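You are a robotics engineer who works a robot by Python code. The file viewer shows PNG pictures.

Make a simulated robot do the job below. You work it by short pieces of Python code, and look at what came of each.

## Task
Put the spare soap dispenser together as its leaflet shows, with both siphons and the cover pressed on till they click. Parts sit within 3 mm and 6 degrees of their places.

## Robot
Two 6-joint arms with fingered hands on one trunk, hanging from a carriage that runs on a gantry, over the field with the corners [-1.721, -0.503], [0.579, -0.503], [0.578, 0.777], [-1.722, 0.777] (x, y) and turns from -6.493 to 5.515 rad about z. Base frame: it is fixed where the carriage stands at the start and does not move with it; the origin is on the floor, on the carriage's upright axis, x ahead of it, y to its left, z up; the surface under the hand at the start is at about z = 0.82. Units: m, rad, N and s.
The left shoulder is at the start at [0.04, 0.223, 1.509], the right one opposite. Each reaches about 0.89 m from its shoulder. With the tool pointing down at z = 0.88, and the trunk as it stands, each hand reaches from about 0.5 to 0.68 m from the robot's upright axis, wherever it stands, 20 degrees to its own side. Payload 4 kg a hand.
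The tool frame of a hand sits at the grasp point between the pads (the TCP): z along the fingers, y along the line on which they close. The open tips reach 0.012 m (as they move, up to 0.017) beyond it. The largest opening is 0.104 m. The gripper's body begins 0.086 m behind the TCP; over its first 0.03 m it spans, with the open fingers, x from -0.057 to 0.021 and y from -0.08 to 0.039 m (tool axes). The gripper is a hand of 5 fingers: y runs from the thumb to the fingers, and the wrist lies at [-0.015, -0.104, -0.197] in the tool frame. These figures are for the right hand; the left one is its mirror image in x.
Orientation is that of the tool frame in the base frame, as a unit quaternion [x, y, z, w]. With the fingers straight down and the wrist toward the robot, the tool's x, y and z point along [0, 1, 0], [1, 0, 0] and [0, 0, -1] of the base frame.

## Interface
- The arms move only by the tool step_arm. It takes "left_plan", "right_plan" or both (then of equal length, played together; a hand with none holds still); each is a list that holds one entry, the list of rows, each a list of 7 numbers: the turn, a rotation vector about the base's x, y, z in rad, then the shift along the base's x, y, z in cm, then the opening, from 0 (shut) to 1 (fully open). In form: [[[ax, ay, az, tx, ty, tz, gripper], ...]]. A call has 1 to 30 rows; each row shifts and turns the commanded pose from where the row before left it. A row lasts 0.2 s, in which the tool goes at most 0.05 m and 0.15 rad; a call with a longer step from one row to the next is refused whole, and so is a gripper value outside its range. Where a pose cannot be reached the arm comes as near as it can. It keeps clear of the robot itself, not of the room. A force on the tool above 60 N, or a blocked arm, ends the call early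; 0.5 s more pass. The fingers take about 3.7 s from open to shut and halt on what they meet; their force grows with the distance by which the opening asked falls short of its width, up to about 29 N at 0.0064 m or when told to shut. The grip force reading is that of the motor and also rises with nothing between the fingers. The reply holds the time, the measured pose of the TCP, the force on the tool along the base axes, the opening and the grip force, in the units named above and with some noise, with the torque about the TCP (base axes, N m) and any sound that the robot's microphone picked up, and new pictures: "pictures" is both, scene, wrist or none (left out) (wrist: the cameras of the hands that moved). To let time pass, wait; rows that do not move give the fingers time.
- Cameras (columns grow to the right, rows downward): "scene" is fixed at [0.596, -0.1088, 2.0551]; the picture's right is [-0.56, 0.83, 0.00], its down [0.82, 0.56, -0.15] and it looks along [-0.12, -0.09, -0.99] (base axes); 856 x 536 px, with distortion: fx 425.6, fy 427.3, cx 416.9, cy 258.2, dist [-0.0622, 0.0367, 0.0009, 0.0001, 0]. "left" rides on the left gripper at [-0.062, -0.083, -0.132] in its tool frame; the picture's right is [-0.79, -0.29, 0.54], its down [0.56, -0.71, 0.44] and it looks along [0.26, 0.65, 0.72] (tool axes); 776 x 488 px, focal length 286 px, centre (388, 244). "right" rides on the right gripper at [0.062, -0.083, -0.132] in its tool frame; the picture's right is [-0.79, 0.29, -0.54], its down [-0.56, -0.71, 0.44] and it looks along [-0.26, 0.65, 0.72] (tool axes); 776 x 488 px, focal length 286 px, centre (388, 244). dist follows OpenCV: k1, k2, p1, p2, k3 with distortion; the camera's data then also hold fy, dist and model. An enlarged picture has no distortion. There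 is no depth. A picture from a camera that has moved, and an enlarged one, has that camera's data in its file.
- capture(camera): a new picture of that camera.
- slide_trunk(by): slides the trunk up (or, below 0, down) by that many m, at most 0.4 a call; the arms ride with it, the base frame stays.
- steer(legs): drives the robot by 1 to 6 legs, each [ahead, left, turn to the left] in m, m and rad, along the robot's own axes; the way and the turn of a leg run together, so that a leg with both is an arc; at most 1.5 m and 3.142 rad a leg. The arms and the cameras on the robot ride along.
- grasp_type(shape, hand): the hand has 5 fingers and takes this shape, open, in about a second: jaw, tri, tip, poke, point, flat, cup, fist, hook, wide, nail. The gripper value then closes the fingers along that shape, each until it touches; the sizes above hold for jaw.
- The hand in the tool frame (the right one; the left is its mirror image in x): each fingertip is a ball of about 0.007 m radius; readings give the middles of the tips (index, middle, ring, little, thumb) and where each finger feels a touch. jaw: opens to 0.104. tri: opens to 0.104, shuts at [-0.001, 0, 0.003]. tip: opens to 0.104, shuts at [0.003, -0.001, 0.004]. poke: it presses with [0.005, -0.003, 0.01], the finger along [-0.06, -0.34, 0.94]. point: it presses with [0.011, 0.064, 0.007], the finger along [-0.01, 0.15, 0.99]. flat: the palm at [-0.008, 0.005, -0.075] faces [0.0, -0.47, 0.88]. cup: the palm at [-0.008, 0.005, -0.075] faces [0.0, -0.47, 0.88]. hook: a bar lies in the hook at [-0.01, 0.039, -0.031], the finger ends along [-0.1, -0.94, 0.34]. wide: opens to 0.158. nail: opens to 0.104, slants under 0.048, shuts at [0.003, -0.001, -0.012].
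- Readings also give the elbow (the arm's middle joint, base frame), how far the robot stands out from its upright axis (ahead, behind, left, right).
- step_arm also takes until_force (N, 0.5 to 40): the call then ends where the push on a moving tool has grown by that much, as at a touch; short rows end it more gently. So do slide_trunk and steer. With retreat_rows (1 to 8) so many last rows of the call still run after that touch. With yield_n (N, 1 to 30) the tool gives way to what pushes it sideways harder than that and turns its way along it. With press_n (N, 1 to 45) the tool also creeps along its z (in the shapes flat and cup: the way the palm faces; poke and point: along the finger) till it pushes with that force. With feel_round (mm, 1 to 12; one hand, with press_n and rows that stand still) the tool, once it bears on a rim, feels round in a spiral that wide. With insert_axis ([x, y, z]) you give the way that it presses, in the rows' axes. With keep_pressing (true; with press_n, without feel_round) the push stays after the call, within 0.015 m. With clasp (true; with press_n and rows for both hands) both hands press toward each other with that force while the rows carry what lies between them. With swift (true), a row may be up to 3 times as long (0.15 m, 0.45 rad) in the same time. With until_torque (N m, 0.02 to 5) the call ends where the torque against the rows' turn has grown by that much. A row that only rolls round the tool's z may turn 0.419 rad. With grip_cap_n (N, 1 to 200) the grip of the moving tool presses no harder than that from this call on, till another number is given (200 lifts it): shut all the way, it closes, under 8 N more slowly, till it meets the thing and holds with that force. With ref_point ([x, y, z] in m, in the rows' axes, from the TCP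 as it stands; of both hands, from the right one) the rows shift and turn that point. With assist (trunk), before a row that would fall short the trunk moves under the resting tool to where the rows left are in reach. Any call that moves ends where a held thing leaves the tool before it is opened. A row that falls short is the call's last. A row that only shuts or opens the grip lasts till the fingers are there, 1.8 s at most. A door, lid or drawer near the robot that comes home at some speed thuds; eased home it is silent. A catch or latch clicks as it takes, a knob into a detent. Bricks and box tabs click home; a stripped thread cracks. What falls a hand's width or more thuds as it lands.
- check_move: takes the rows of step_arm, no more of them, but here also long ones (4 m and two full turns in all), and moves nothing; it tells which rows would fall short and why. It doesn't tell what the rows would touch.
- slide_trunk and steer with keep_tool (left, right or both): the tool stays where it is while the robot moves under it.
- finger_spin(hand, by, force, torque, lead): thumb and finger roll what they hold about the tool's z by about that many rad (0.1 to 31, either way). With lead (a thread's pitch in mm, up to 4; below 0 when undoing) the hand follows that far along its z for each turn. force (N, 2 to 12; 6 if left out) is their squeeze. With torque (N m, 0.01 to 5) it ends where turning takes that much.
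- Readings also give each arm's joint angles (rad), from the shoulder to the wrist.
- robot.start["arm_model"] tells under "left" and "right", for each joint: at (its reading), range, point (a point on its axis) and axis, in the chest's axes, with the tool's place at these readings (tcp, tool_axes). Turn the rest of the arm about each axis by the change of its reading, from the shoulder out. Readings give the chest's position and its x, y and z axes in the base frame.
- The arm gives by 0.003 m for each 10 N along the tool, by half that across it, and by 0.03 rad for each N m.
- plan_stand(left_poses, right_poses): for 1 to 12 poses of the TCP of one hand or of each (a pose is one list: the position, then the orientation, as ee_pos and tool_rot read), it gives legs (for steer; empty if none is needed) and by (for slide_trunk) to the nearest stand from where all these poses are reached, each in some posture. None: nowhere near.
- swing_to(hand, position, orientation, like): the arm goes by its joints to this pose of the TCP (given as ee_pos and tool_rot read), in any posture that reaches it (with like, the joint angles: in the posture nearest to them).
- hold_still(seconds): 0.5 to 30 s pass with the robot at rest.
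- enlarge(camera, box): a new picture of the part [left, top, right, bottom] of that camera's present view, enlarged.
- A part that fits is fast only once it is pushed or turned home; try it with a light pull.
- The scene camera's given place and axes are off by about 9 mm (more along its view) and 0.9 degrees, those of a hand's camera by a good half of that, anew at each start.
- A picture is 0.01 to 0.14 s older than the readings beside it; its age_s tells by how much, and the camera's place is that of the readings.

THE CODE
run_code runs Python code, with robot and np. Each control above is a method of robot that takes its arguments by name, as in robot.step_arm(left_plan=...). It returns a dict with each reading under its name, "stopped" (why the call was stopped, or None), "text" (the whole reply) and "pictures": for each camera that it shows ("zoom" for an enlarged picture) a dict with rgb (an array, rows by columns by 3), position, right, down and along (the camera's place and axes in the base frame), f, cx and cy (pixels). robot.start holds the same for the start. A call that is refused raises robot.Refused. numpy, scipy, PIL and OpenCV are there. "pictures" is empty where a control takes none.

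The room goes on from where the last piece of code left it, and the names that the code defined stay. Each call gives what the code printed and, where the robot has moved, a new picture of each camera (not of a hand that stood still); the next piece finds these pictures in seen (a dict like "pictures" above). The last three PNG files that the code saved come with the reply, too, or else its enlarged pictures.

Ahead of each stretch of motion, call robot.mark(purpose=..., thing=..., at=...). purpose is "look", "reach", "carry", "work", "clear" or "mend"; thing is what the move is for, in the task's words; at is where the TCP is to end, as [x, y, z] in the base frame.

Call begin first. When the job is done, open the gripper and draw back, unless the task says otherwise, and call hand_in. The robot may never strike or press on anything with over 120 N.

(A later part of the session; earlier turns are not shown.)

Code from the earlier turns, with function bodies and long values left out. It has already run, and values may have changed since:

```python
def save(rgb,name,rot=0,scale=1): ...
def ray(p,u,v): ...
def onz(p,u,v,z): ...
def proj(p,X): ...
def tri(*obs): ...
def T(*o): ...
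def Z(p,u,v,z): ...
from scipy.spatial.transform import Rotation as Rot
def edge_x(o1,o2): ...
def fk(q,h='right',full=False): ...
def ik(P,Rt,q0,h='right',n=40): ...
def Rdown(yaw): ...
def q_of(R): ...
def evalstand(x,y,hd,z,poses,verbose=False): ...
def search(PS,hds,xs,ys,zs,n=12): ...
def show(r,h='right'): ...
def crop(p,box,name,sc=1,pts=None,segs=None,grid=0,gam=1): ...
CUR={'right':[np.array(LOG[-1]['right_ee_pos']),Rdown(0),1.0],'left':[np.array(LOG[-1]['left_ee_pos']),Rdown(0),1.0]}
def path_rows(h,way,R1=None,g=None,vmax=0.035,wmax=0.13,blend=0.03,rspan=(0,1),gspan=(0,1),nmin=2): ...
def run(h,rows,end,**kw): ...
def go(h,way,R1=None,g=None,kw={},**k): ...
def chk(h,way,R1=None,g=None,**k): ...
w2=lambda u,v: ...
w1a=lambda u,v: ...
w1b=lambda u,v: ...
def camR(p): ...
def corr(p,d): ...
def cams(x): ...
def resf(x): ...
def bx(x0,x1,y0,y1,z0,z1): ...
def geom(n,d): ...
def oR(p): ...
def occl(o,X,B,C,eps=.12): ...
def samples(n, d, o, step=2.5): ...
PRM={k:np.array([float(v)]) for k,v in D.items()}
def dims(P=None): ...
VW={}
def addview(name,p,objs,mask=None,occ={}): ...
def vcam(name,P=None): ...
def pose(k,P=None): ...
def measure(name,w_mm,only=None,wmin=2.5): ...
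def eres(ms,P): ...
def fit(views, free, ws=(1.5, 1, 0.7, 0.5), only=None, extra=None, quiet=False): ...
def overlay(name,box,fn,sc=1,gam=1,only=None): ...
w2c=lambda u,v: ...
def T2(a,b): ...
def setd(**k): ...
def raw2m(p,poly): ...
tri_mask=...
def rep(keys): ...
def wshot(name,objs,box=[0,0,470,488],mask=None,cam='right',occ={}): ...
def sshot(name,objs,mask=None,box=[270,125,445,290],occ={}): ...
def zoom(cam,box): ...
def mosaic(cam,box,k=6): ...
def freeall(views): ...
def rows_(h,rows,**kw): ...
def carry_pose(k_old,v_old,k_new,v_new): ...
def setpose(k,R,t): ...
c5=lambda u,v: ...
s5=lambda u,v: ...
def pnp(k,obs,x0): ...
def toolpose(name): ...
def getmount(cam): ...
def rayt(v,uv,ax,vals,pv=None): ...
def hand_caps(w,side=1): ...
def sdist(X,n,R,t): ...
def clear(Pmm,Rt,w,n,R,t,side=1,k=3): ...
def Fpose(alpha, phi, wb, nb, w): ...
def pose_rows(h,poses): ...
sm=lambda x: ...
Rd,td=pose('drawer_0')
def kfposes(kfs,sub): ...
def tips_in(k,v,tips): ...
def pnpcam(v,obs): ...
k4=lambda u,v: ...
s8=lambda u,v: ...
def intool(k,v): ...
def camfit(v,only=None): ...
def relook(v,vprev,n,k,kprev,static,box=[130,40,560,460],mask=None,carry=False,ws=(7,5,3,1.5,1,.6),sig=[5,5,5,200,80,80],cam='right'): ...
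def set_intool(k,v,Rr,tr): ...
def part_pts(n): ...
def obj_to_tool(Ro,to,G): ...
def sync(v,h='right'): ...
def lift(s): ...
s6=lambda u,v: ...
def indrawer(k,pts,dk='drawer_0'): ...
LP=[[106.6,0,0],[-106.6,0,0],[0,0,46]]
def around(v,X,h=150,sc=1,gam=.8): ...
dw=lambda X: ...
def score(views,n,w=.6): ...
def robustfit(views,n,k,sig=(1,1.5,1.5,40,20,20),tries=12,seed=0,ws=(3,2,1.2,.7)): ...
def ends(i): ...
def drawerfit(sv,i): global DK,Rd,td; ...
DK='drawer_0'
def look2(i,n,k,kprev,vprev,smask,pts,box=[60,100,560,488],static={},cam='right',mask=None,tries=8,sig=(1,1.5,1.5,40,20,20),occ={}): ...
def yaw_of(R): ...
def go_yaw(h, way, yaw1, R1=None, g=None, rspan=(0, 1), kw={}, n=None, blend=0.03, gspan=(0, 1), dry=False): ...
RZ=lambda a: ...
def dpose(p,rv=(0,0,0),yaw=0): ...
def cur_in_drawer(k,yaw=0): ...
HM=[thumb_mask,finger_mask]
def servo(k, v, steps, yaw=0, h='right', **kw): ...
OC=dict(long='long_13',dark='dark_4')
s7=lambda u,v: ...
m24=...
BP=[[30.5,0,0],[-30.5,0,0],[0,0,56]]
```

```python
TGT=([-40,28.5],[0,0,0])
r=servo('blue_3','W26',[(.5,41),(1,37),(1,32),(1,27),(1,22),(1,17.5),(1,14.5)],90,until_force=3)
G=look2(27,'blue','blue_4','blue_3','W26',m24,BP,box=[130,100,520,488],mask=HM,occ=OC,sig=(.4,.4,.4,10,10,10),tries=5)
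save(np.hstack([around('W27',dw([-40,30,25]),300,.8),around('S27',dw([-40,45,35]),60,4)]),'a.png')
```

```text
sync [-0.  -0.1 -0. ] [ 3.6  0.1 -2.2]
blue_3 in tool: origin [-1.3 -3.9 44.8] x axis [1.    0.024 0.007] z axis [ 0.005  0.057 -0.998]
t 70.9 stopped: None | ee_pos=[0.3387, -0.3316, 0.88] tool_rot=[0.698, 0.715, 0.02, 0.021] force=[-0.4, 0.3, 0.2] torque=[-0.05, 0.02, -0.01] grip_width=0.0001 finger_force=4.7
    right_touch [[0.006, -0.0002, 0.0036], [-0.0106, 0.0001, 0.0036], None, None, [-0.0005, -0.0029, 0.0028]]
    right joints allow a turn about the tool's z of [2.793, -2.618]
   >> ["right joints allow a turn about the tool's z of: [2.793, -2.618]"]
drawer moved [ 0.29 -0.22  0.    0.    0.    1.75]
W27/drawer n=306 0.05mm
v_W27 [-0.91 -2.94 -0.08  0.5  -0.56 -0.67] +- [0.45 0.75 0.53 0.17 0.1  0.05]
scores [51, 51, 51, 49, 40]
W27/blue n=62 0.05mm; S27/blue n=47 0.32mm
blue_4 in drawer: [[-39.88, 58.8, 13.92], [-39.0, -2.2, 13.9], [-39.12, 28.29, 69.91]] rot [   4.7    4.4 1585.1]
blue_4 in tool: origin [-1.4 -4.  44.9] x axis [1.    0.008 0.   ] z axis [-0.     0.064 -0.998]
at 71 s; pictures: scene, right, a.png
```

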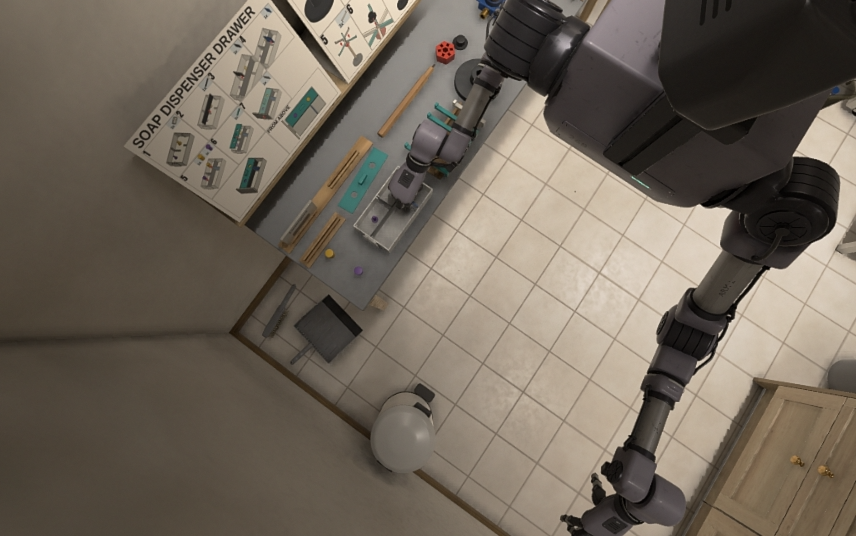

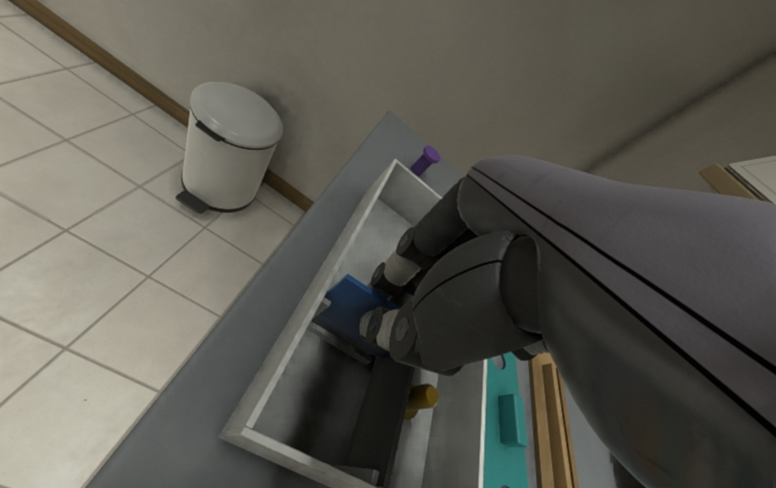

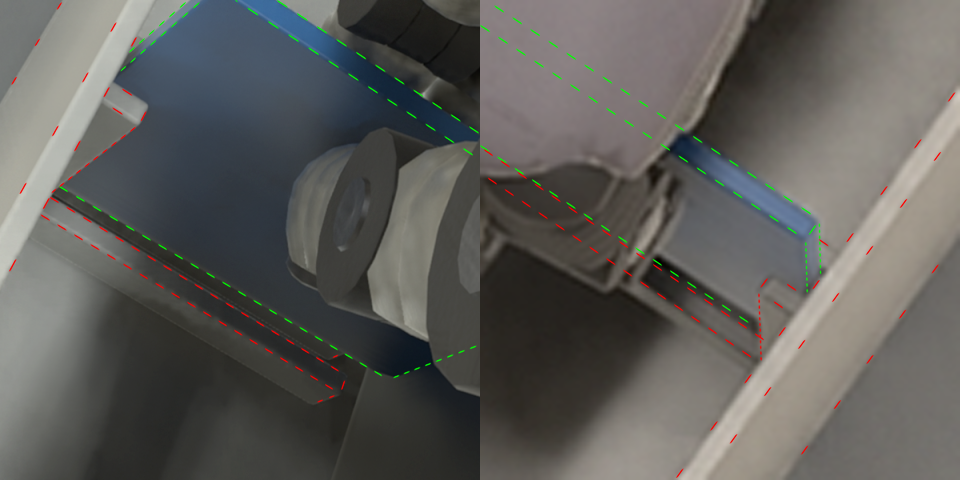

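```python
r=servo('blue_4','W27',[(.7,13.8),(1,13.2),(1,12),(1,10.3),(1,8),(1,5.7),(1,4),(1,2.8)],90,until_force=3.5)
G=look2(28,'blue','blue_5','blue_4','W27',m24,BP,box=[130,100,520,488],mask=HM,occ=OC,sig=(.4,.4,.6,10,10,10),tries=5)
save(np.hstack([around('W28',dw([-40,30,25]),300,.8),around('S28',dw([-40,45,35]),60,4)]),'a.png')
```

```text
sync [ 0.6  0.2 -0.4] [-4.9 -1.5 -2.4]
blue_4 in tool: origin [-1.4 -4.  44.9] x axis [1.    0.008 0.   ] z axis [-0.     0.064 -0.998]
t 72.9 stopped: None | ee_pos=[0.3372, -0.3302, 0.8699] tool_rot=[0.701, 0.712, 0.02, 0.021] force=[-0.1, -0.4, 2.5] torque=[0.01, 0.0, 0.0] grip_width=0.0001 finger_force=4.7
    right_touch [[0.0064, 0.0001, 0.0045], [-0.0102, 0.0003, 0.0043], None, None, [0.0002, -0.0031, 0.0031]]
    right joints allow a turn about the tool's z of [2.967, -2.618]
   >> ["right joints allow a turn about the tool's z of: [2.967, -2.618]"]
drawer moved [ 0.29 -0.21  0.    0.    0.    1.63]
W28/drawer n=293 0.05mm
v_W28 [-0.84 -3.8   1.79  2.54 -0.75  0.11] +- [0.45 0.77 0.55 0.17 0.1  0.05]
scores [35, 35, 35, 35, 35]
W28/blue n=31 0.04mm; S28/blue n=24 0.22mm
blue_5 in drawer: [[-40.35, 59.85, 4.35], [-40.12, -1.15, 3.76], [-39.86, 28.81, 60.05]] rot [  12.8   -2.4 1574.6]
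blue_5 in tool: origin [-0.7 -3.8 45. ] x axis [ 1.     0.01  -0.008] z axis [-0.009  0.065 -0.998]
at 73 s; pictures: scene, right, a.png
```

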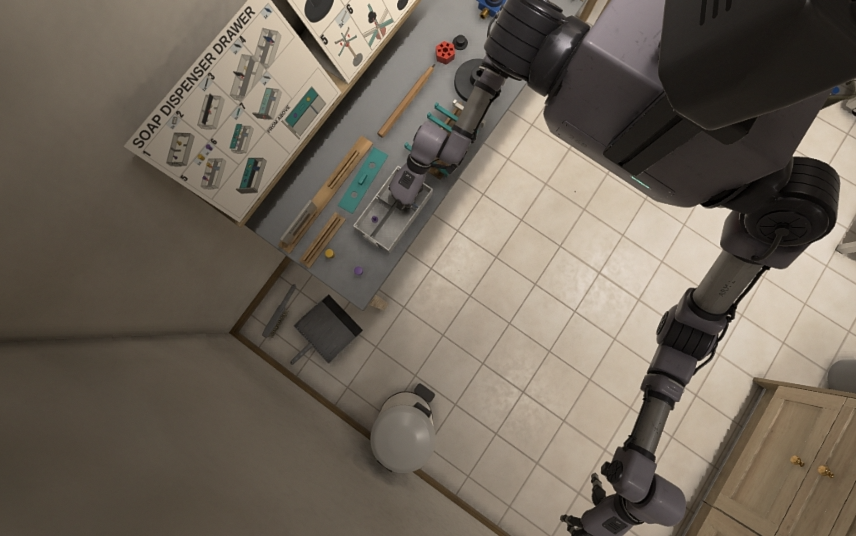

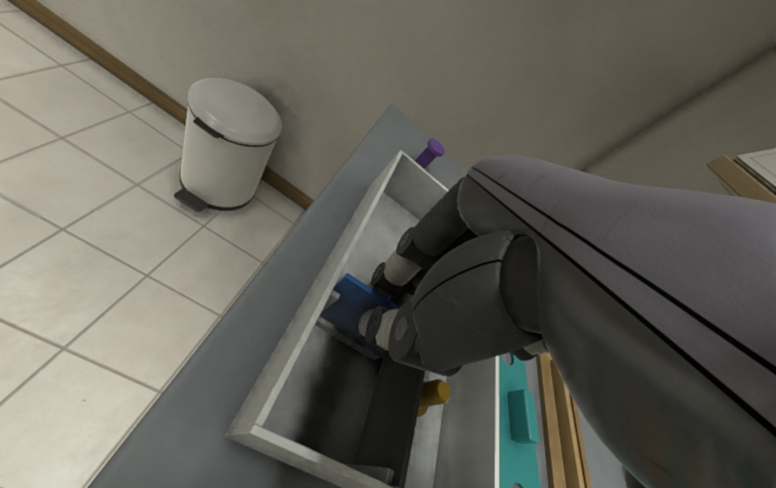

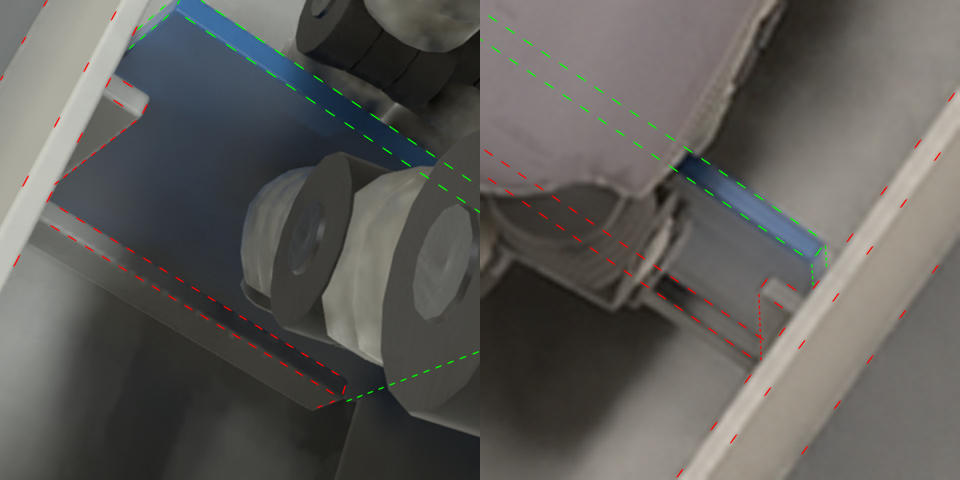

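```python
setpose('long_f',*dpose([0,-4.05,4.1]));setpose('dark_f',*dpose([0,-32.7,4.2],yaw=90));setpose('blue_f',*dpose([-40,28.5,4.1],yaw=90))
def clear_all(Pm,Rt,w,side=1,extra={}):
    o=[]
    for n,k in {**dict(drawer=DK,long='long_f',dark='dark_f',blue='blue_f'),**extra}.items(): o+=[(d,nm,n) for d,nm in clear(Pm,Rt,w,n,*pose(k),side=side,k=2)]
    return sorted(o)[:3]
for nm,px,dia in [('ps',53,16.6),('ys',-53,21)]:
  for zb,w in [(28.5,dia-2),(28.5,29),(37,21.5),(37,29)]:
    for yaw in (0,-20):
        Rt=Rdown(yaw);Pm=dw([px,-32.6,zb])-Rt@[-1.5,-1,3.8];print(nm,zb,w,yaw,clear_all(Pm,Rt,w))
evalstand(.1234,0,0,1.479,[('right',[.581,-.338,.85],0),('right',[.589,-.437,.85],0),('right',[.43,-.394,.855],0),('right',[.324,-.394,.91],0),('right',[.581,-.338,.85],-20)],True)
```

```text
ps 28.5 14.600000000000001 0 [(3.5, 'thD', 'drawer'), (6.9, 'midM', 'drawer'), (10.0, 'idx', 'long')]
ps 28.5 14.600000000000001 -20 [(-2.4, 'midM', 'drawer'), (0.5, 'midD', 'drawer'), (7.2, 'thP', 'long')]
ps 28.5 29 0 [(2.3, 'midM', 'drawer'), (4.7, 'midP', 'drawer'), (9.7, 'idx', 'long')]
ps 28.5 29 -20 [(-4.2, 'midM', 'drawer'), (-1.9, 'midD', 'drawer'), (4.6, 'thP', 'long')]
ps 37 21.5 0 [(7.2, 'thD', 'drawer'), (8.5, 'midM', 'drawer'), (10.6, 'idx', 'long')]
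ps 37 21.5 -20 [(-1.6, 'midM', 'drawer'), (-0.7, 'midD', 'drawer'), (7.8, 'thD', 'long')]
ps 37 29 0 [(5.9, 'midM', 'drawer'), (8.4, 'midD', 'drawer'), (10.4, 'idx', 'long')]
ps 37 29 -20 [(-2.7, 'midM', 'drawer'), (-1.9, 'midD', 'drawer'), (6.5, 'thD', 'long')]
ys 28.5 19 0 [(3.6, 'thD', 'drawer'), (5.8, 'midM', 'dark'), (7.1, 'idx', 'drawer')]
ys 28.5 19 -20 [(-3.0, 'midM', 'drawer'), (-0.3, 'midD', 'drawer'), (6.4, 'thP', 'long')]
ys 28.5 29 0 [(2.4, 'midM', 'dark'), (5.9, 'midM', 'drawer'), (6.4, 'midD', 'dark')]
ys 28.5 29 -20 [(-4.2, 'midM', 'drawer'), (-1.9, 'midD', 'drawer'), (4.6, 'thP', 'long')]
ys 37 21.5 0 [(5.2, 'thD', 'drawer'), (8.3, 'idx', 'drawer'), (8.8, 'midM', 'dark')]
ys 37 21.5 -20 [(-1.6, 'midM', 'drawer'), (-0.7, 'midD', 'drawer'), (7.8, 'thD', 'long')]
ys 37 29 0 [(5.9, 'midM', 'dark'), (6.5, 'midD', 'dark'), (8.2, 'midM', 'drawer')]
ys 37 29 -20 [(-2.7, 'midM', 'drawer'), (-1.9, 'midD', 'drawer'), (6.5, 'thD', 'long')]
right [0.581, -0.338, 0.85] 0 [-0.04  0.16  0.    1.41  0.19 -0.73 -0.04] 0.0 0.56 0.11 elbow [ 0.18 -0.28  1.14]
right [0.589, -0.437, 0.85] 0 [ 0.03  0.37  0.    1.26  0.49 -0.68 -0.18] 0.0 0.77 0.09 elbow [ 0.2  -0.35  1.16]
right [0.43, -0.394, 0.855] 0 [-0.49  0.38  0.    1.71  0.3  -0.57  0.1 ] 0.0 0.67 0.098 elbow [ 0.04 -0.35  1.18]
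right [0.324, -0.394, 0.91] 0 [-0.91  0.55  0.    1.97  0.02 -0.41  0.53] 0.0 0.24 0.069 elbow [-0.05 -0.4   1.27]
right [0.581, -0.338, 0.85] -20 [-0.03  0.08  0.    1.35 -0.22 -0.72  0.5 ] 0.0 0.48 0.1 elbow [ 0.18 -0.25  1.14]
at 73 s; pictures: none, as the robot has not moved
```

```python
sync('W28');P=CUR['right'][0]
robot.mark(purpose='clear',thing='blue divider',at=(P+[0,0,.03]).round(4).tolist())
r=rows_('right',[[0,0,0,0,0,0,.16]]);CUR['right'][0]=P-[0,0,.001];P=CUR['right'][0]
Rk,tk=pose('ps_0');Pg=(tk+[1,1.5,23.5+3.8])/1000;print(Pg)
robot.mark(purpose='reach',thing='purple siphon',at=Pg.round(4).tolist())
r=go_yaw('right',[P+[0,0,.042],[Pg[0],Pg[1],.905],Pg],3,g=.31,rspan=(.12,.85),gspan=(.1,.6),blend=.02);print(r['right_fingertips'])
W29=wshot('W29',dict(ps='ps_0'),[250,220,500,420],[tri_mask])
fit(['W29'],{'v_W29':(0,[1.5,1.5,1.5,1,1,1])},ws=(2.5,1.5,1,.6));rep(['v_W29']);tips_in('ps_0','W29',r['right_fingertips']);intool('ps_0','W29')
overlay('W29',[0,0,1500,1200],'a.png',.5)
```

```text
sync [-0.1  0.1  1.3] [0.6 5.3 5.4]
t 74.4 stopped: None | ee_pos=[0.3366, -0.331, 0.8679] tool_rot=[0.702, 0.712, 0.021, 0.021] force=[0.2, -0.5, -0.3] torque=[0.03, -0.06, -0.02] grip_width=0.0153 finger_force=0.1
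    left_mean force [-0.03, 0.11, 0.05]
    right_mean force [0.05, 0.17, 0.87]
    right joints allow a turn about the tool's z of [2.967, -2.618]
   >> ["right joints allow a turn about the tool's z of: [2.967, -2.618]"]
[ 0.582  -0.3368  0.8483]
t 77.0 stopped: None | ee_pos=[0.5814, -0.3359, 0.8479] tool_rot=[0.69, 0.723, 0.001, 0.0] force=[-0.2, -0.4, -0.9] torque=[0.0, -0.01, 0.02] grip_width=0.0294 finger_force=0.0
    right joints allow a turn about the tool's z of [2.443, -1.745]
   >> ["right joints allow a turn about the tool's z of: [2.443, -1.745]"]
[[0.0085, 0.0226, 0.0039], [-0.0105, 0.0237, 0.0036], [-0.026, -0.0071, -0.0553], [-0.0424, -0.01, -0.0614], [-0.0001, -0.0242, 0.0028]]
W29/ps n=58 0.07mm
v_W29 [-0.62 -0.43 -0.25  0.09 -0.44 -0.99] +- [1.35 1.39 1.4  0.23 0.23 0.37]
tips in ps_0 [[23.6, 12.1, 23.5], [25.6, -6.8, 23.8], [-22.7, 1.3, 24.6]]
ps_0 in tool: origin [-2.5 -1.5 27.4] x axis [-0.047  0.999 -0.001] z axis [ 0.001 -0.001 -1.   ]
at 77 s; pictures: scene, right, a.png
```

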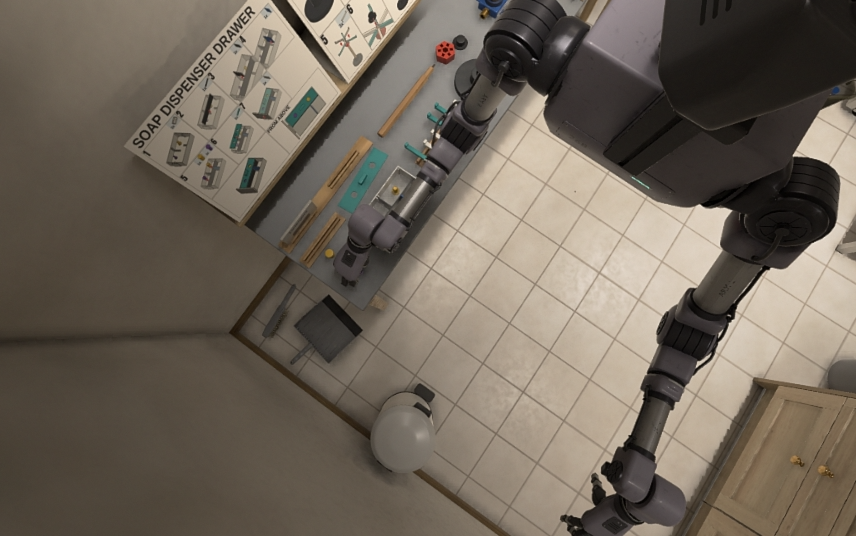

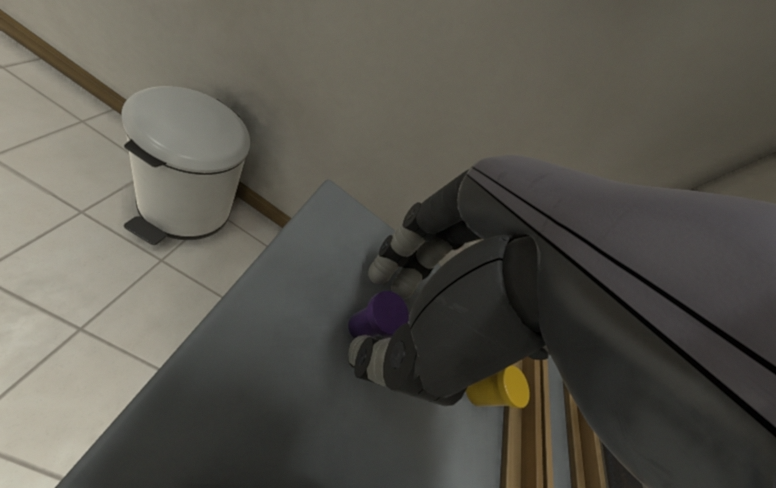

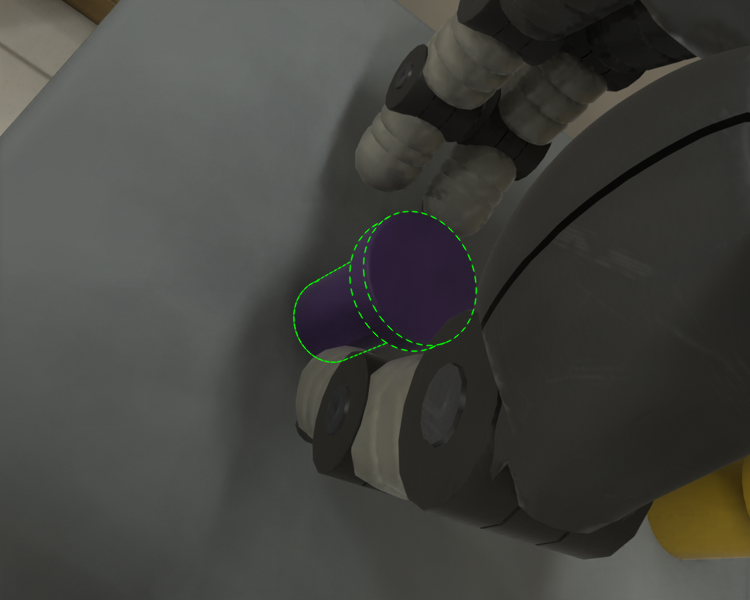

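```python
sync('W29')
r=rows_('right',[[0,0,0,-.19,-.09,0,.27],[0,0,0,0,0,0,0]],grip_cap_n=5);print(r['right_fingertips'])
if r['right_finger_force']<3.5: r=rows_('right',[[0,0,0,0,0,0,0]]*3);print(r['right_fingertips'])
PRM['ps_1']=PRM['ps_0'].copy()
W30=wshot('W30',dict(ps='ps_1'),[250,220,500,420],[])
PRM['v_W30']=PRM['v_W29'].copy()
overlay('W30',[400,250,1100,900],'a.png',1,gam=.7)
```

```text
sync [0.4 1.1 0.1] [ 0.9  0.8 -5.5]
t 78.7 stopped: None | ee_pos=[0.5794, -0.3387, 0.848] tool_rot=[0.69, 0.723, 0.001, 0.001] force=[-0.1, -0.3, 0.1] torque=[0.0, 0.0, 0.01] grip_width=0.0092 finger_force=4.9
    right_touch [[0.0034, 0.0091, -0.0002], [-0.0086, 0.0075, 0.0027], None, None, [-0.0018, -0.0103, 0.0001]]
    right joints allow a turn about the tool's z of [2.443, -1.745]
   >> ["right joints allow a turn about the tool's z of: [2.443, -1.745]"]
[[0.0062, 0.0116, 0.0039], [-0.0103, 0.0124, 0.0044], [-0.0257, -0.0074, -0.0604], [-0.0417, -0.011, -0.065], [-0.0004, -0.0133, 0.0025]]
at 79 s; pictures: scene, right, a.png
```

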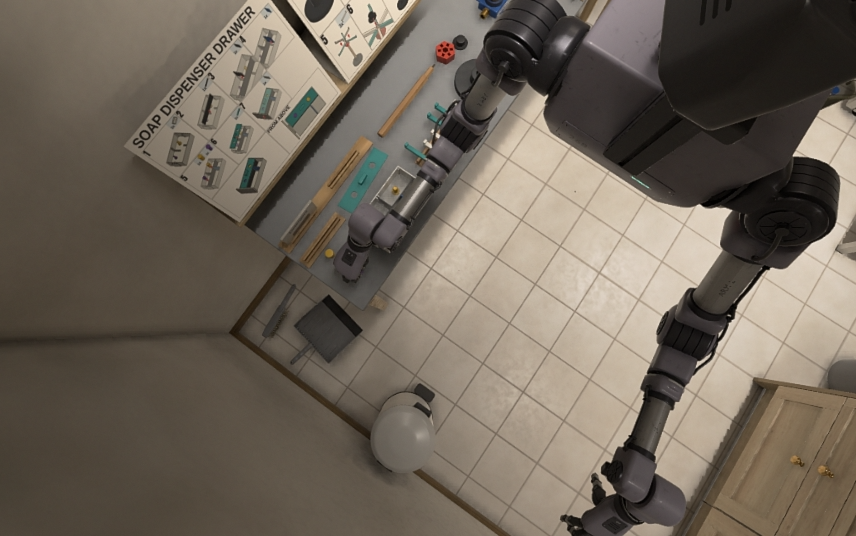

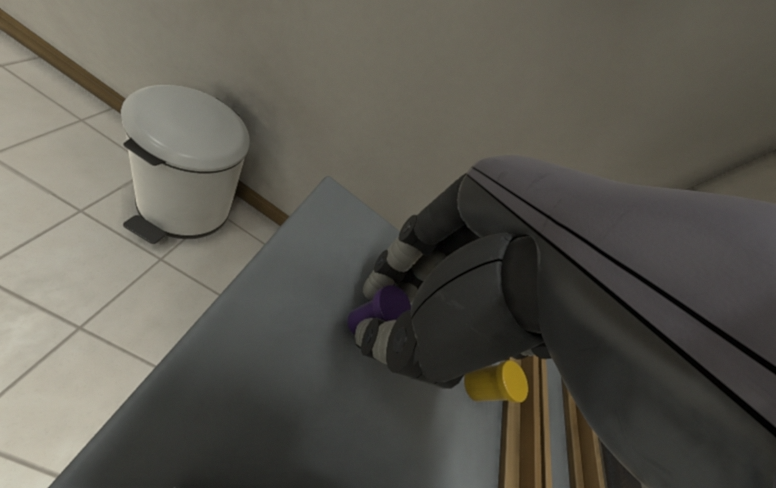

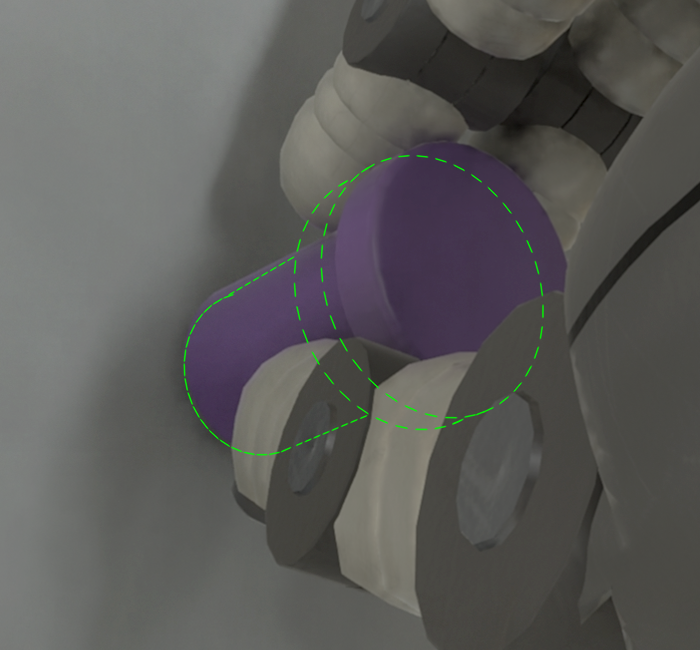

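```python
m30=[[(250+(400+u)/6,220+(250+v)/6) for u,v in [(700,90),(600,190),(558,270),(555,285),(515,295),(470,345),(420,350),(365,330),(310,332),(265,352),(232,395),(222,480),(240,600),(420,700),(1200,700),(1200,90)]],[(776,150),(480,150),(410,205),(385,235),(367,268),(400,280),(430,272),(776,300)],[(440,300),(776,300),(776,488),(620,488),(545,364),(520,362),(455,392),(420,385)]]
VW['W30']['mask']=[raw2m(W30,m) for m in m30]
robustfit(['W30'],'ps','ps_1',sig=(.7,.7,.7,50,50,0),tries=10);G=intool('ps_1','W30');rep(['ps_1']);tips_in('ps_1','W30',r['right_fingertips'])
overlay('W30',[400,250,1100,900],'a.png',.8,gam=.7)
```

```text
scores [28, 28, 28, 28, 28, 28, 23, 23, 23, 23]
W30/ps n=54 0.06mm
ps_1 in tool: origin [-0.  -0.6 25.7] x axis [-0.04   0.994  0.103] z axis [-0.111  0.098 -0.989]
ps_1 [ 579.57 -336.38    3.47  106.96  101.25    0.  ] +- [0.25 0.16 0.41 3.05 4.62 0.  ]
tips in ps_1 [[9.6, 9.1, 22.1], [11.1, -7.3, 23.5], [-15.0, 1.5, 21.7]]
at 79 s; pictures: a.png
```

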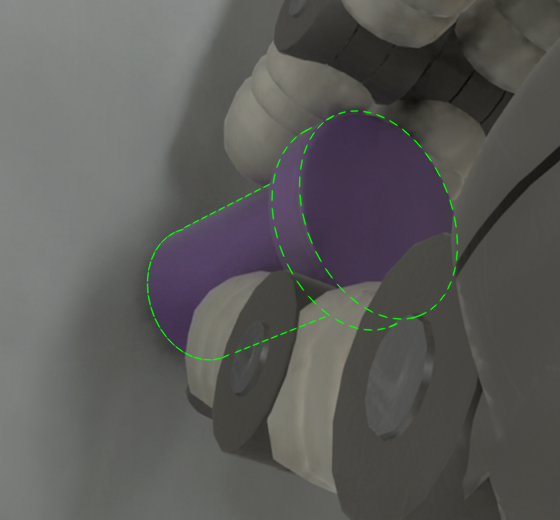

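```python
sync('W30')
def upright_tool(G,yaw,bottom):
    Rt=Rdown(yaw);a=Rt@G[0][:,2];ax=np.cross(a,[0,0,1]);Rt=Rot.from_rotvec(ax/max(np.linalg.norm(ax),1e-9)*np.arccos(np.clip(a[2],-1,1))).as_matrix()@Rt
    return (bottom-Rt@G[1])/1000,Rt
Pn,Rn=upright_tool(G,3,dw([53,-32.6,42]));P=CUR['right'][0]
print(clear_all(Pn*1000-[0,0,36.5],Rn,10),clear_all(Pn*1000-[0,0,36.5],Rn,27))
robot.mark(purpose='carry',thing='purple siphon',at=(Pn-[0,0,.036]).round(4).tolist())
r=go('right',[P+[0,0,.066],Pn+[0,0,.026],Pn],Rn,rspan=(.1,.9),blend=.025,vmax=.028);print(r['right_fingertips'])
OC=dict(long='long_f',dark='dark_f',blue='blue_f')
W31=wshot('W31',dict(drawer=DK,ps='ps_2'),[130,150,500,488],m30,occ=OC)
S31=sshot('S31',dict(drawer=DK,ps='ps_2'),occ=OC)
carry_pose('ps_1','W30','ps_2','W31');camfit('W31',['drawer']);carry_pose('ps_1','W30','ps_2','W31')
overlay('S31',[450,350,850,750],'b.png',2);save(around('W31',dw([53,-32,55]),300,1.2),'a.png')
```

```text
sync [-0.4  0.3  1.8] [-0.8 -2.6 -0.9]
[(2.7, 'midD', 'drawer'), (3.5, 'idx', 'drawer'), (5.6, 'idx', 'long')] [(4.8, 'thP', 'dark'), (5.0, 'idx', 'long'), (5.4, 'thD', 'dark')]
t 81.3 stopped: None | ee_pos=[0.4269, -0.3924, 0.8851] tool_rot=[0.687, 0.723, -0.003, 0.073] force=[-0.2, 0.3, 0.0] torque=[-0.03, 0.0, -0.01] grip_width=0.009 finger_force=5.2
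    right_touch [[0.0034, 0.0089, -0.0005], [-0.0081, 0.0076, 0.003], None, None, [-0.0022, -0.0103, -0.0004]]
    right joints allow a turn about the tool's z of [2.967, -2.618]
   >> ["right joints allow a turn about the tool's z of: [2.967, -2.618]"]
[[0.0062, 0.0116, 0.0039], [-0.0103, 0.0124, 0.0044], [-0.0266, -0.005, -0.0641], [-0.0419, -0.0083, -0.0689], [-0.0004, -0.0133, 0.0025]]
W31/drawer n=226 0.09mm
v_W31 [-0.24  1.71 -0.62  0.74  0.35  0.39] +- [1.12 1.38 0.83 0.27 0.22 0.09]
at 81 s; pictures: scene, right, b.png, a.png
```

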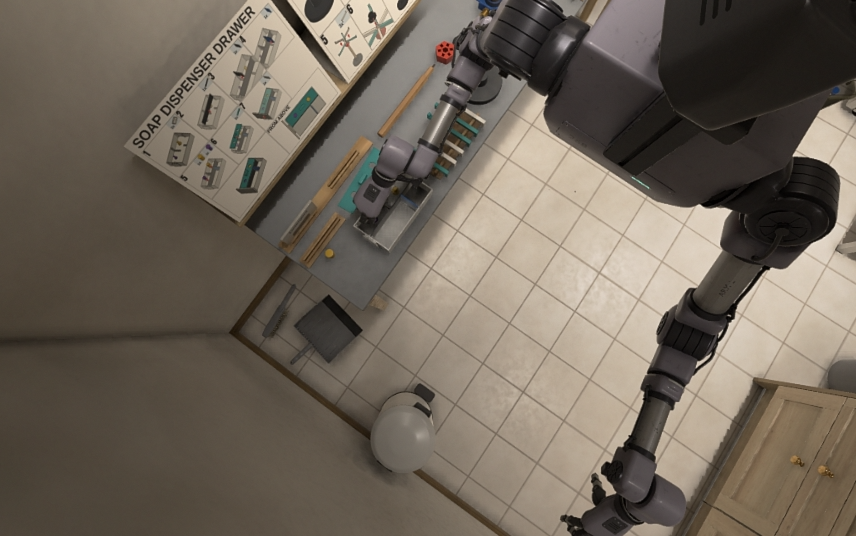

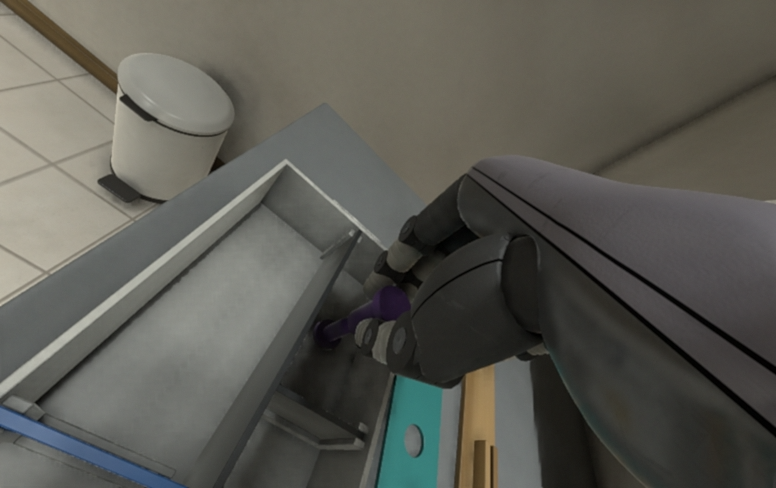

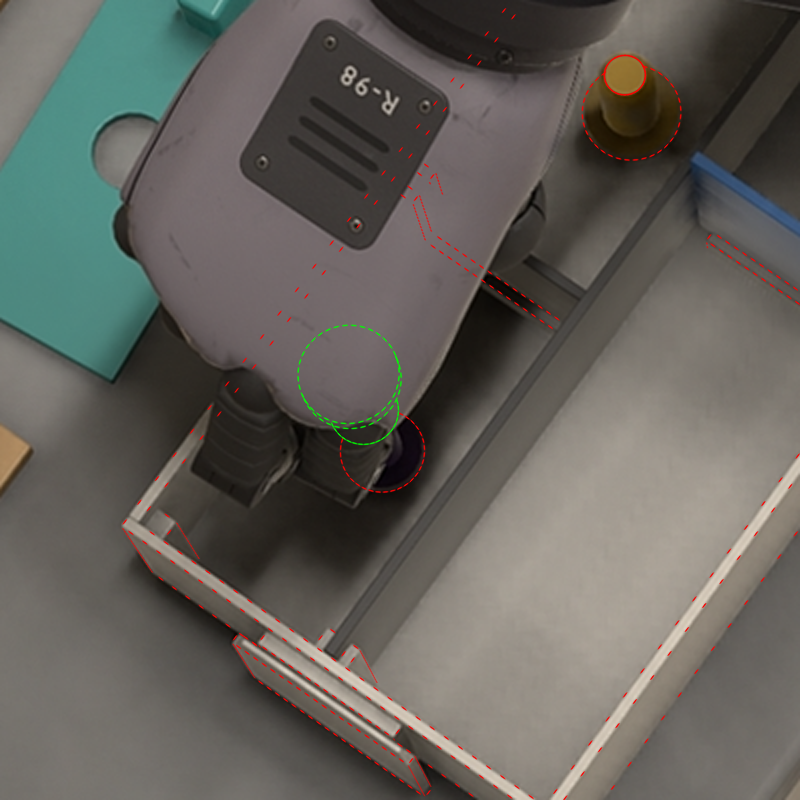

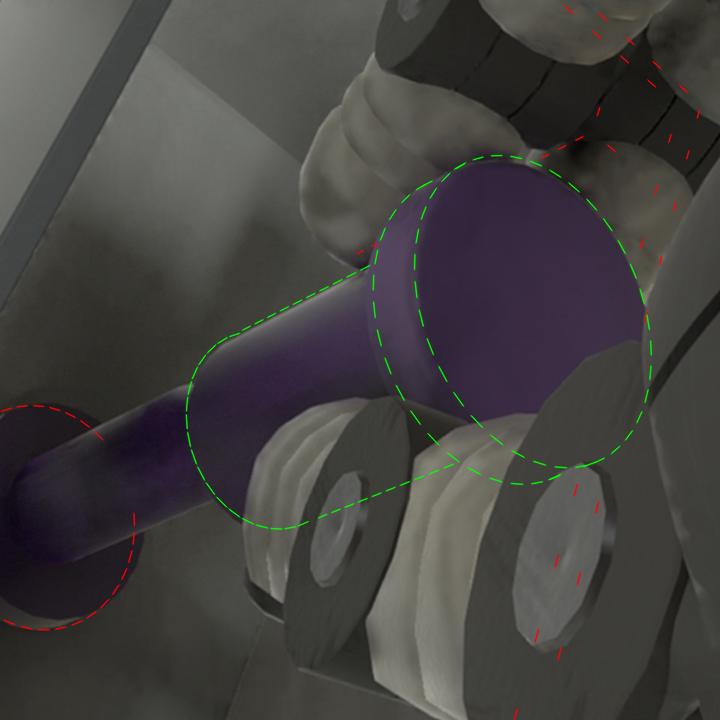

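```python
SP=[[0,0,0],[0,0,33.8]]
robustfit(['W31'],'ps','ps_2',sig=(.4,.4,.4,20,20,0),tries=5);G=intool('ps_2','W31');indrawer('ps_2',SP,DK);tips_in('ps_2','W31',r['right_fingertips'])
def sip_servo(k,v,xy,steps,**kw):
    sync(v);Gk=intool(k,v);R,t=pose(k);p0=Rd.T@(t-td);Rt0=CUR['right'][1];a=R[:,2];ax=np.cross(a,[0,0,1]);ps=[]
    for f,z in steps:
        Rt=Rot.from_rotvec(ax*f).as_matrix()@Rt0;ps.append(((dw(np.r_[p0[:2]+(np.array(xy)-p0[:2])*f,z])-Rt@Gk[1])/1000,Rt,0))
    rows,end=pose_rows('right',ps);return run('right',rows,end,**kw)
p0,_=cur_in_drawer('ps_2')
if np.linalg.norm(p0[:2]-[53,-32.6])<2.5:
    r=sip_servo('ps_2','W31',[53,-32.6],[(.6,40.5),(1,38.5),(1,36),(1,33.5),(1,31),(1,27.5),(1,23),(1,18.5),(1,14.5),(1,11.5),(1,9),(1,7),(1,5.5),(1,4.5)],until_force=3)
    print(r['right_fingertips'])
    W32=wshot('W32',dict(drawer=DK,ps='ps_3'),[130,100,500,488],m30,occ=OC)
    carry_pose('ps_2','W31','ps_3','W32');camfit('W32',['drawer']);carry_pose('ps_2','W31','ps_3','W32');indrawer('ps_3',SP,DK)
    robustfit(['W32'],'ps','ps_3',sig=(.4,.4,.6,20,20,0),tries=5);G=intool('ps_3','W32');indrawer('ps_3',SP,DK)
    save(around('W32',pose('ps_3')[1]+[0,0,15],300,1),'a.png')
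```

```text
scores [31, 31, 31, 31, 31]
W31/ps n=52 0.04mm
ps_2 in tool: origin [ 0.1 -1.3 24.6] x axis [-0.042  0.996  0.084] z axis [-0.09   0.08  -0.993]
ps_2 in drawer: [[51.72, -33.77, 41.45], [51.02, -33.09, 75.24]] rot [-20.1 -20.6   1.9]
tips in ps_2 [[10.8, 8.5, 21.1], [12.4, -7.9, 22.1], [-13.8, 0.8, 21.1]]
sync [-0.5 -1.4 -1.5] [ 0.4 -1.7 -1. ]
ps_2 in tool: origin [ 0.1 -1.3 24.6] x axis [-0.042  0.996  0.084] z axis [-0.09   0.08  -0.993]
t 84.5 stopped: stopped in row 13 (right hand): the force on the tool changed by as much as was asked; the commanded pose now lies on the row's line, as far along as the tool got | ee_pos=[0.4299, -0.3913, 0.8527] tool_rot=[0.684, 0.727, -0.001, 0.061] force=[-0.6, 0.2, -0.3] torque=[0.0, 0.01, 0.0] grip_width=0.0077 finger_force=5.3
    right_touch [[0.0029, 0.0098, -0.0007], [-0.0083, 0.0071, 0.0024], None, None, [-0.0019, -0.0091, 0.0]]
    right joints allow a turn about the tool's z of [2.967, -2.793]
    heard snap
    stopped in row 13 (right hand) the force on the tool changed by as much as was asked; the commanded pose now lies on the row's line, as far along as the tool got
   >> ["right joints allow a turn about the tool's z of: [2.967, -2.793]", 'heard: snap', "stopped in row 13 (right hand): the force on the tool changed by as much as was asked; the commanded pose now lies on the row's line, as far along as the tool got"]
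[[0.0062, 0.0116, 0.0039], [-0.0103, 0.0124, 0.0044], [-0.0266, -0.005, -0.0641], [-0.0431, -0.0066, -0.0697], [-0.0004, -0.0133, 0.0025]]
W32/drawer n=197 0.10mm
v_W32 [ 0.38 -3.2   0.01 -0.33 -0.39 -0.45] +- [1.05 1.65 0.91 0.27 0.18 0.07]
ps_3 in drawer: [[53.34, -31.92, 7.44], [53.3, -31.9, 41.24]] rot [-0.6 -1.2 10.6]
scores [32, 32, 32, 32, 32]
W32/ps n=53 0.05mm
ps_3 in tool: origin [ 1.7 -4.3 21.3] x axis [-0.039  0.992  0.117] z axis [-0.122  0.111 -0.986]
ps_3 in drawer: [[50.0, -30.21, 10.37], [51.08, -31.22, 44.14]] rot [30.1 31.9 10.6]
at 84 s; pictures: scene, right, a.png
```

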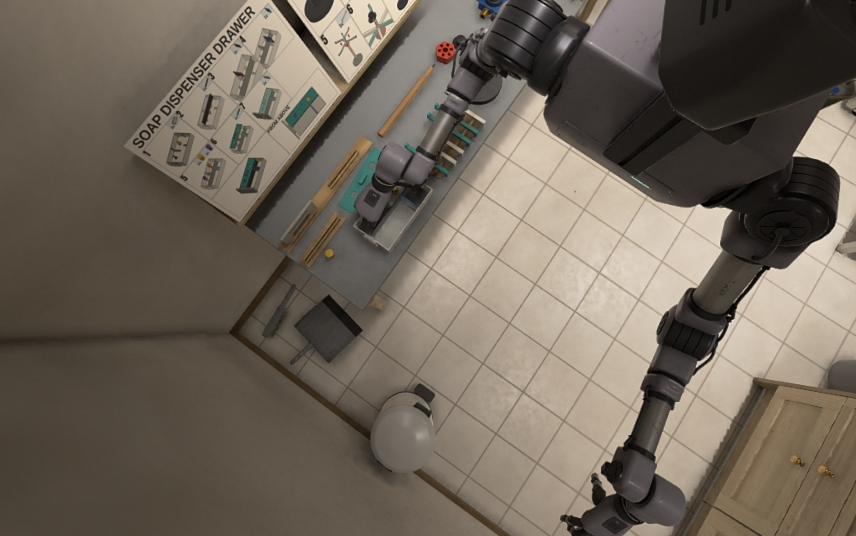

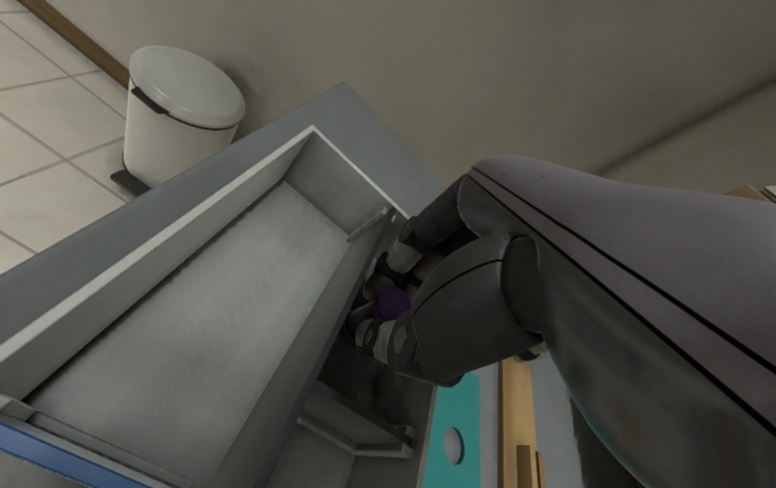

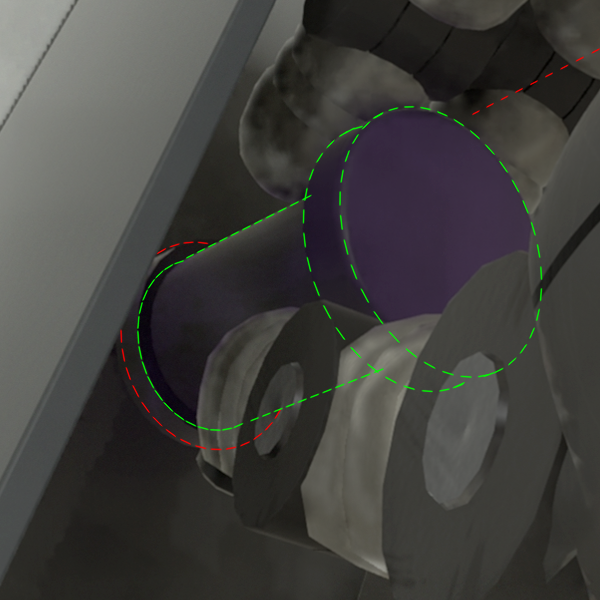

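```python
def sip_z(n,k,v,xy,z0=6.5):
    setpose(k,*dpose([*xy,z0]));fit([v],{k:[.25,.25,3,15,15,0]},ws=(2,1.2,.7,.5),only=[n]);indrawer(k,[[0,0,0],[0,0,33.6]],DK)
sip_z('ps','ps_3','W32',[53,-32.6])
robot.mark(purpose='work',thing='purple siphon',at=(CUR['right'][0]).round(4).tolist())
Z0=[0,0,0,0,0,0,0]
r=rows_('right',[[0,0,0,0,0,-.09,0]]*2+[Z0]*2,until_force=5)
r=rows_('right',[[0,0,0,0,0,.11,0]]*2+[Z0]*3)
W33=wshot('W33',dict(drawer=DK,ps='ps_4'),[130,100,500,488],m30,occ=OC);PRM['ps_4']=PRM['ps_3'].copy()
camfit('W33',['drawer']);sip_z('ps','ps_4','W33',[53,-32.6]);print(toolpose('W32')[1],toolpose('W33')[1])
save(around('W33',pose('ps_4')[1]+[0,0,15],300,.8),'a.png')
```

```text
W32/ps n=47 0.05mm
ps_3 in drawer: [[52.89, -32.14, 5.42], [54.89, -33.48, 38.94]] rot [39.8 59.4 -0. ]
t 85.4 stopped: None | ee_pos=[0.4299, -0.3914, 0.8522] tool_rot=[0.684, 0.727, -0.001, 0.062] force=[-1.2, 0.6, 1.3] torque=[-0.02, 0.01, 0.03] grip_width=0.0077 finger_force=5.4
    left_mean force [0.02, -0.47, 0.06]
    right_mean force [-0.62, -0.07, 2.39]
    right_touch [[0.0031, 0.0081, 0.0008], [-0.0079, 0.0068, 0.003], None, None, [-0.003, -0.009, 0.0008]]
    right joints allow a turn about the tool's z of [2.967, -2.793]
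   >> ["right joints allow a turn about the tool's z of: [2.967, -2.793]"]
t 86.5 stopped: None | ee_pos=[0.4296, -0.3913, 0.8529] tool_rot=[0.684, 0.727, -0.001, 0.061] force=[-0.2, 0.4, -1.9] torque=[-0.02, -0.01, 0.02] grip_width=0.0076 finger_force=4.8
    left_mean force [-0.29, -0.05, -0.18]
    right_mean force [0.18, -0.61, -1.65]
    right_touch [[0.003, 0.0091, -0.0001], [-0.0086, 0.0067, 0.0032], None, None, [-0.0019, -0.0102, 0.0002]]
    right joints allow a turn about the tool's z of [2.967, -2.793]
   >> ["right joints allow a turn about the tool's z of: [2.967, -2.793]"]
W33/drawer n=195 0.10mm
v_W33 [ 0.92 -3.21 -0.43 -0.3  -0.39 -0.46] +- [1.01 1.67 0.92 0.27 0.17 0.07]
W33/ps n=45 0.05mm
ps_4 in drawer: [[52.92, -32.11, 5.48], [54.85, -33.47, 39.0]] rot [40.4 57.7 -0. ]
[ 0.4295 -0.3911  0.853 ] [ 0.4293 -0.3911  0.8533]
at 87 s; pictures: scene, a.png
```

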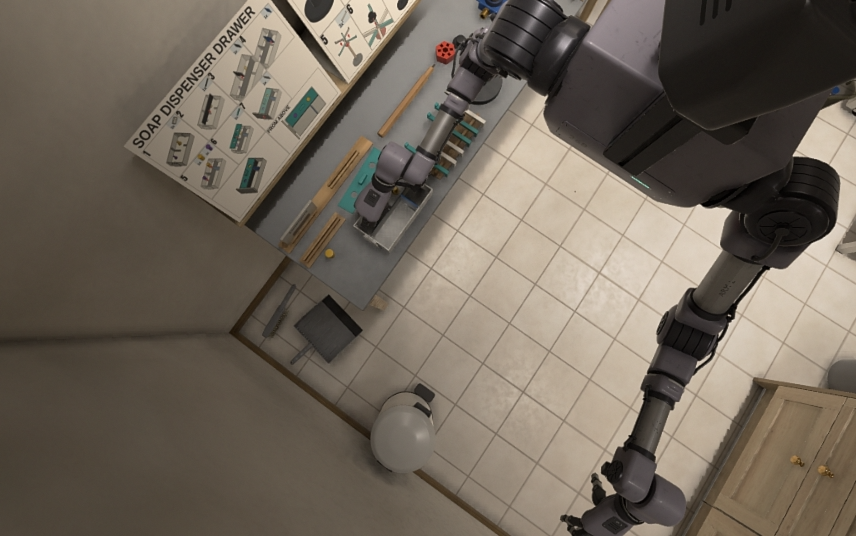

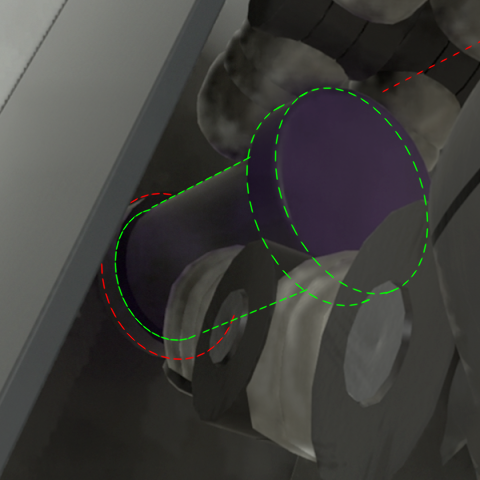

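```python
sync('W33');P=CUR['right'][0]
robot.mark(purpose='clear',thing='purple siphon',at=(P+[0,0,.04]).round(4).tolist())
r=rows_('right',[[0,0,0,0,0,0,.27]]);print(r['right_fingertips']);CUR['right'][0]=P+[0,0,.0005];P=CUR['right'][0]
Rg=Rot.from_rotvec([0,-.06,0]).as_matrix()@Rdown(3)
Rk,tk=pose('ys_0');Pg=(tk+[0,0,21.7]-Rg@[-1.7,.5,3.3])/1000;print(Pg)
robot.mark(purpose='reach',thing='yellow siphon',at=Pg.round(4).tolist())
r=go_yaw('right',[P+[0,0,.05],[Pg[0],Pg[1],.9],Pg],3,Rg,g=.31,rspan=(.2,.85),gspan=(.2,.21),blend=.02);print(r['right_fingertips'])
W34=wshot('W34',dict(ys='ys_0'),[250,220,500,420],[tri_mask])
fit(['W34'],{'v_W34':(0,[1.5,1.5,1.5,1,1,1])},ws=(2.5,1.5,1,.6));rep(['v_W34']);tips_in('ys_0','W34',r['right_fingertips']);G=intool('ys_0','W34');print(G[1]+G[0]@[0,0,21.7])
overlay('W34',[300,100,1300,1000],'a.png',.4)
```

```text
sync [-0.6  0.2  0.2] [-0.9 -1.4  9.4]
t 88.1 stopped: None | ee_pos=[0.4298, -0.3903, 0.853] tool_rot=[0.684, 0.727, -0.001, 0.061] force=[-0.5, 0.1, -0.6] torque=[-0.03, 0.03, 0.0] grip_width=0.0288 finger_force=0.1
    left_mean force [0.06, -0.1, -0.12]
    right_mean force [-0.3, 0.12, -0.7]
    right joints allow a turn about the tool's z of [2.967, -2.793]
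   >> ["right joints allow a turn about the tool's z of: [2.967, -2.793]"]
[[0.0072, 0.0217, 0.0028], [-0.0099, 0.0208, 0.004], [-0.026, -0.0074, -0.0566], [-0.0417, -0.0093, -0.062], [-0.0003, -0.0215, 0.003]]
[ 0.5887 -0.4352  0.846 ]
t 90.3 stopped: None | ee_pos=[0.5889, -0.4348, 0.844] tool_rot=[0.691, 0.722, 0.02, 0.022] force=[-0.3, -0.3, 0.6] torque=[-0.01, -0.02, 0.0] grip_width=0.0304 finger_force=0.1
    right joints allow a turn about the tool's z of [2.269, -1.047]
   >> ["right joints allow a turn about the tool's z of: [2.269, -1.047]"]
[[0.0082, 0.0232, 0.0041], [-0.0096, 0.0241, 0.0035], [-0.026, -0.0074, -0.0566], [-0.0417, -0.0093, -0.062], [-0.0005, -0.024, 0.0032]]
W34/ys n=67 0.03mm
v_W34 [ 0.06 -0.63  0.75  0.61  0.67  0.37] +- [1.36 1.34 1.36 0.21 0.22 0.32]
tips in ys_0 [[23.1, 11.0, 21.2], [24.7, -6.8, 21.9], [-23.7, 0.2, 19.4]]
ys_0 in tool: origin [-1.7 -1.5 24. ] x axis [-0.044  0.997  0.058] z axis [-0.003  0.058 -0.998]
[-1.7422 -0.2708  2.3059]
at 90 s; pictures: scene, right, a.png
```

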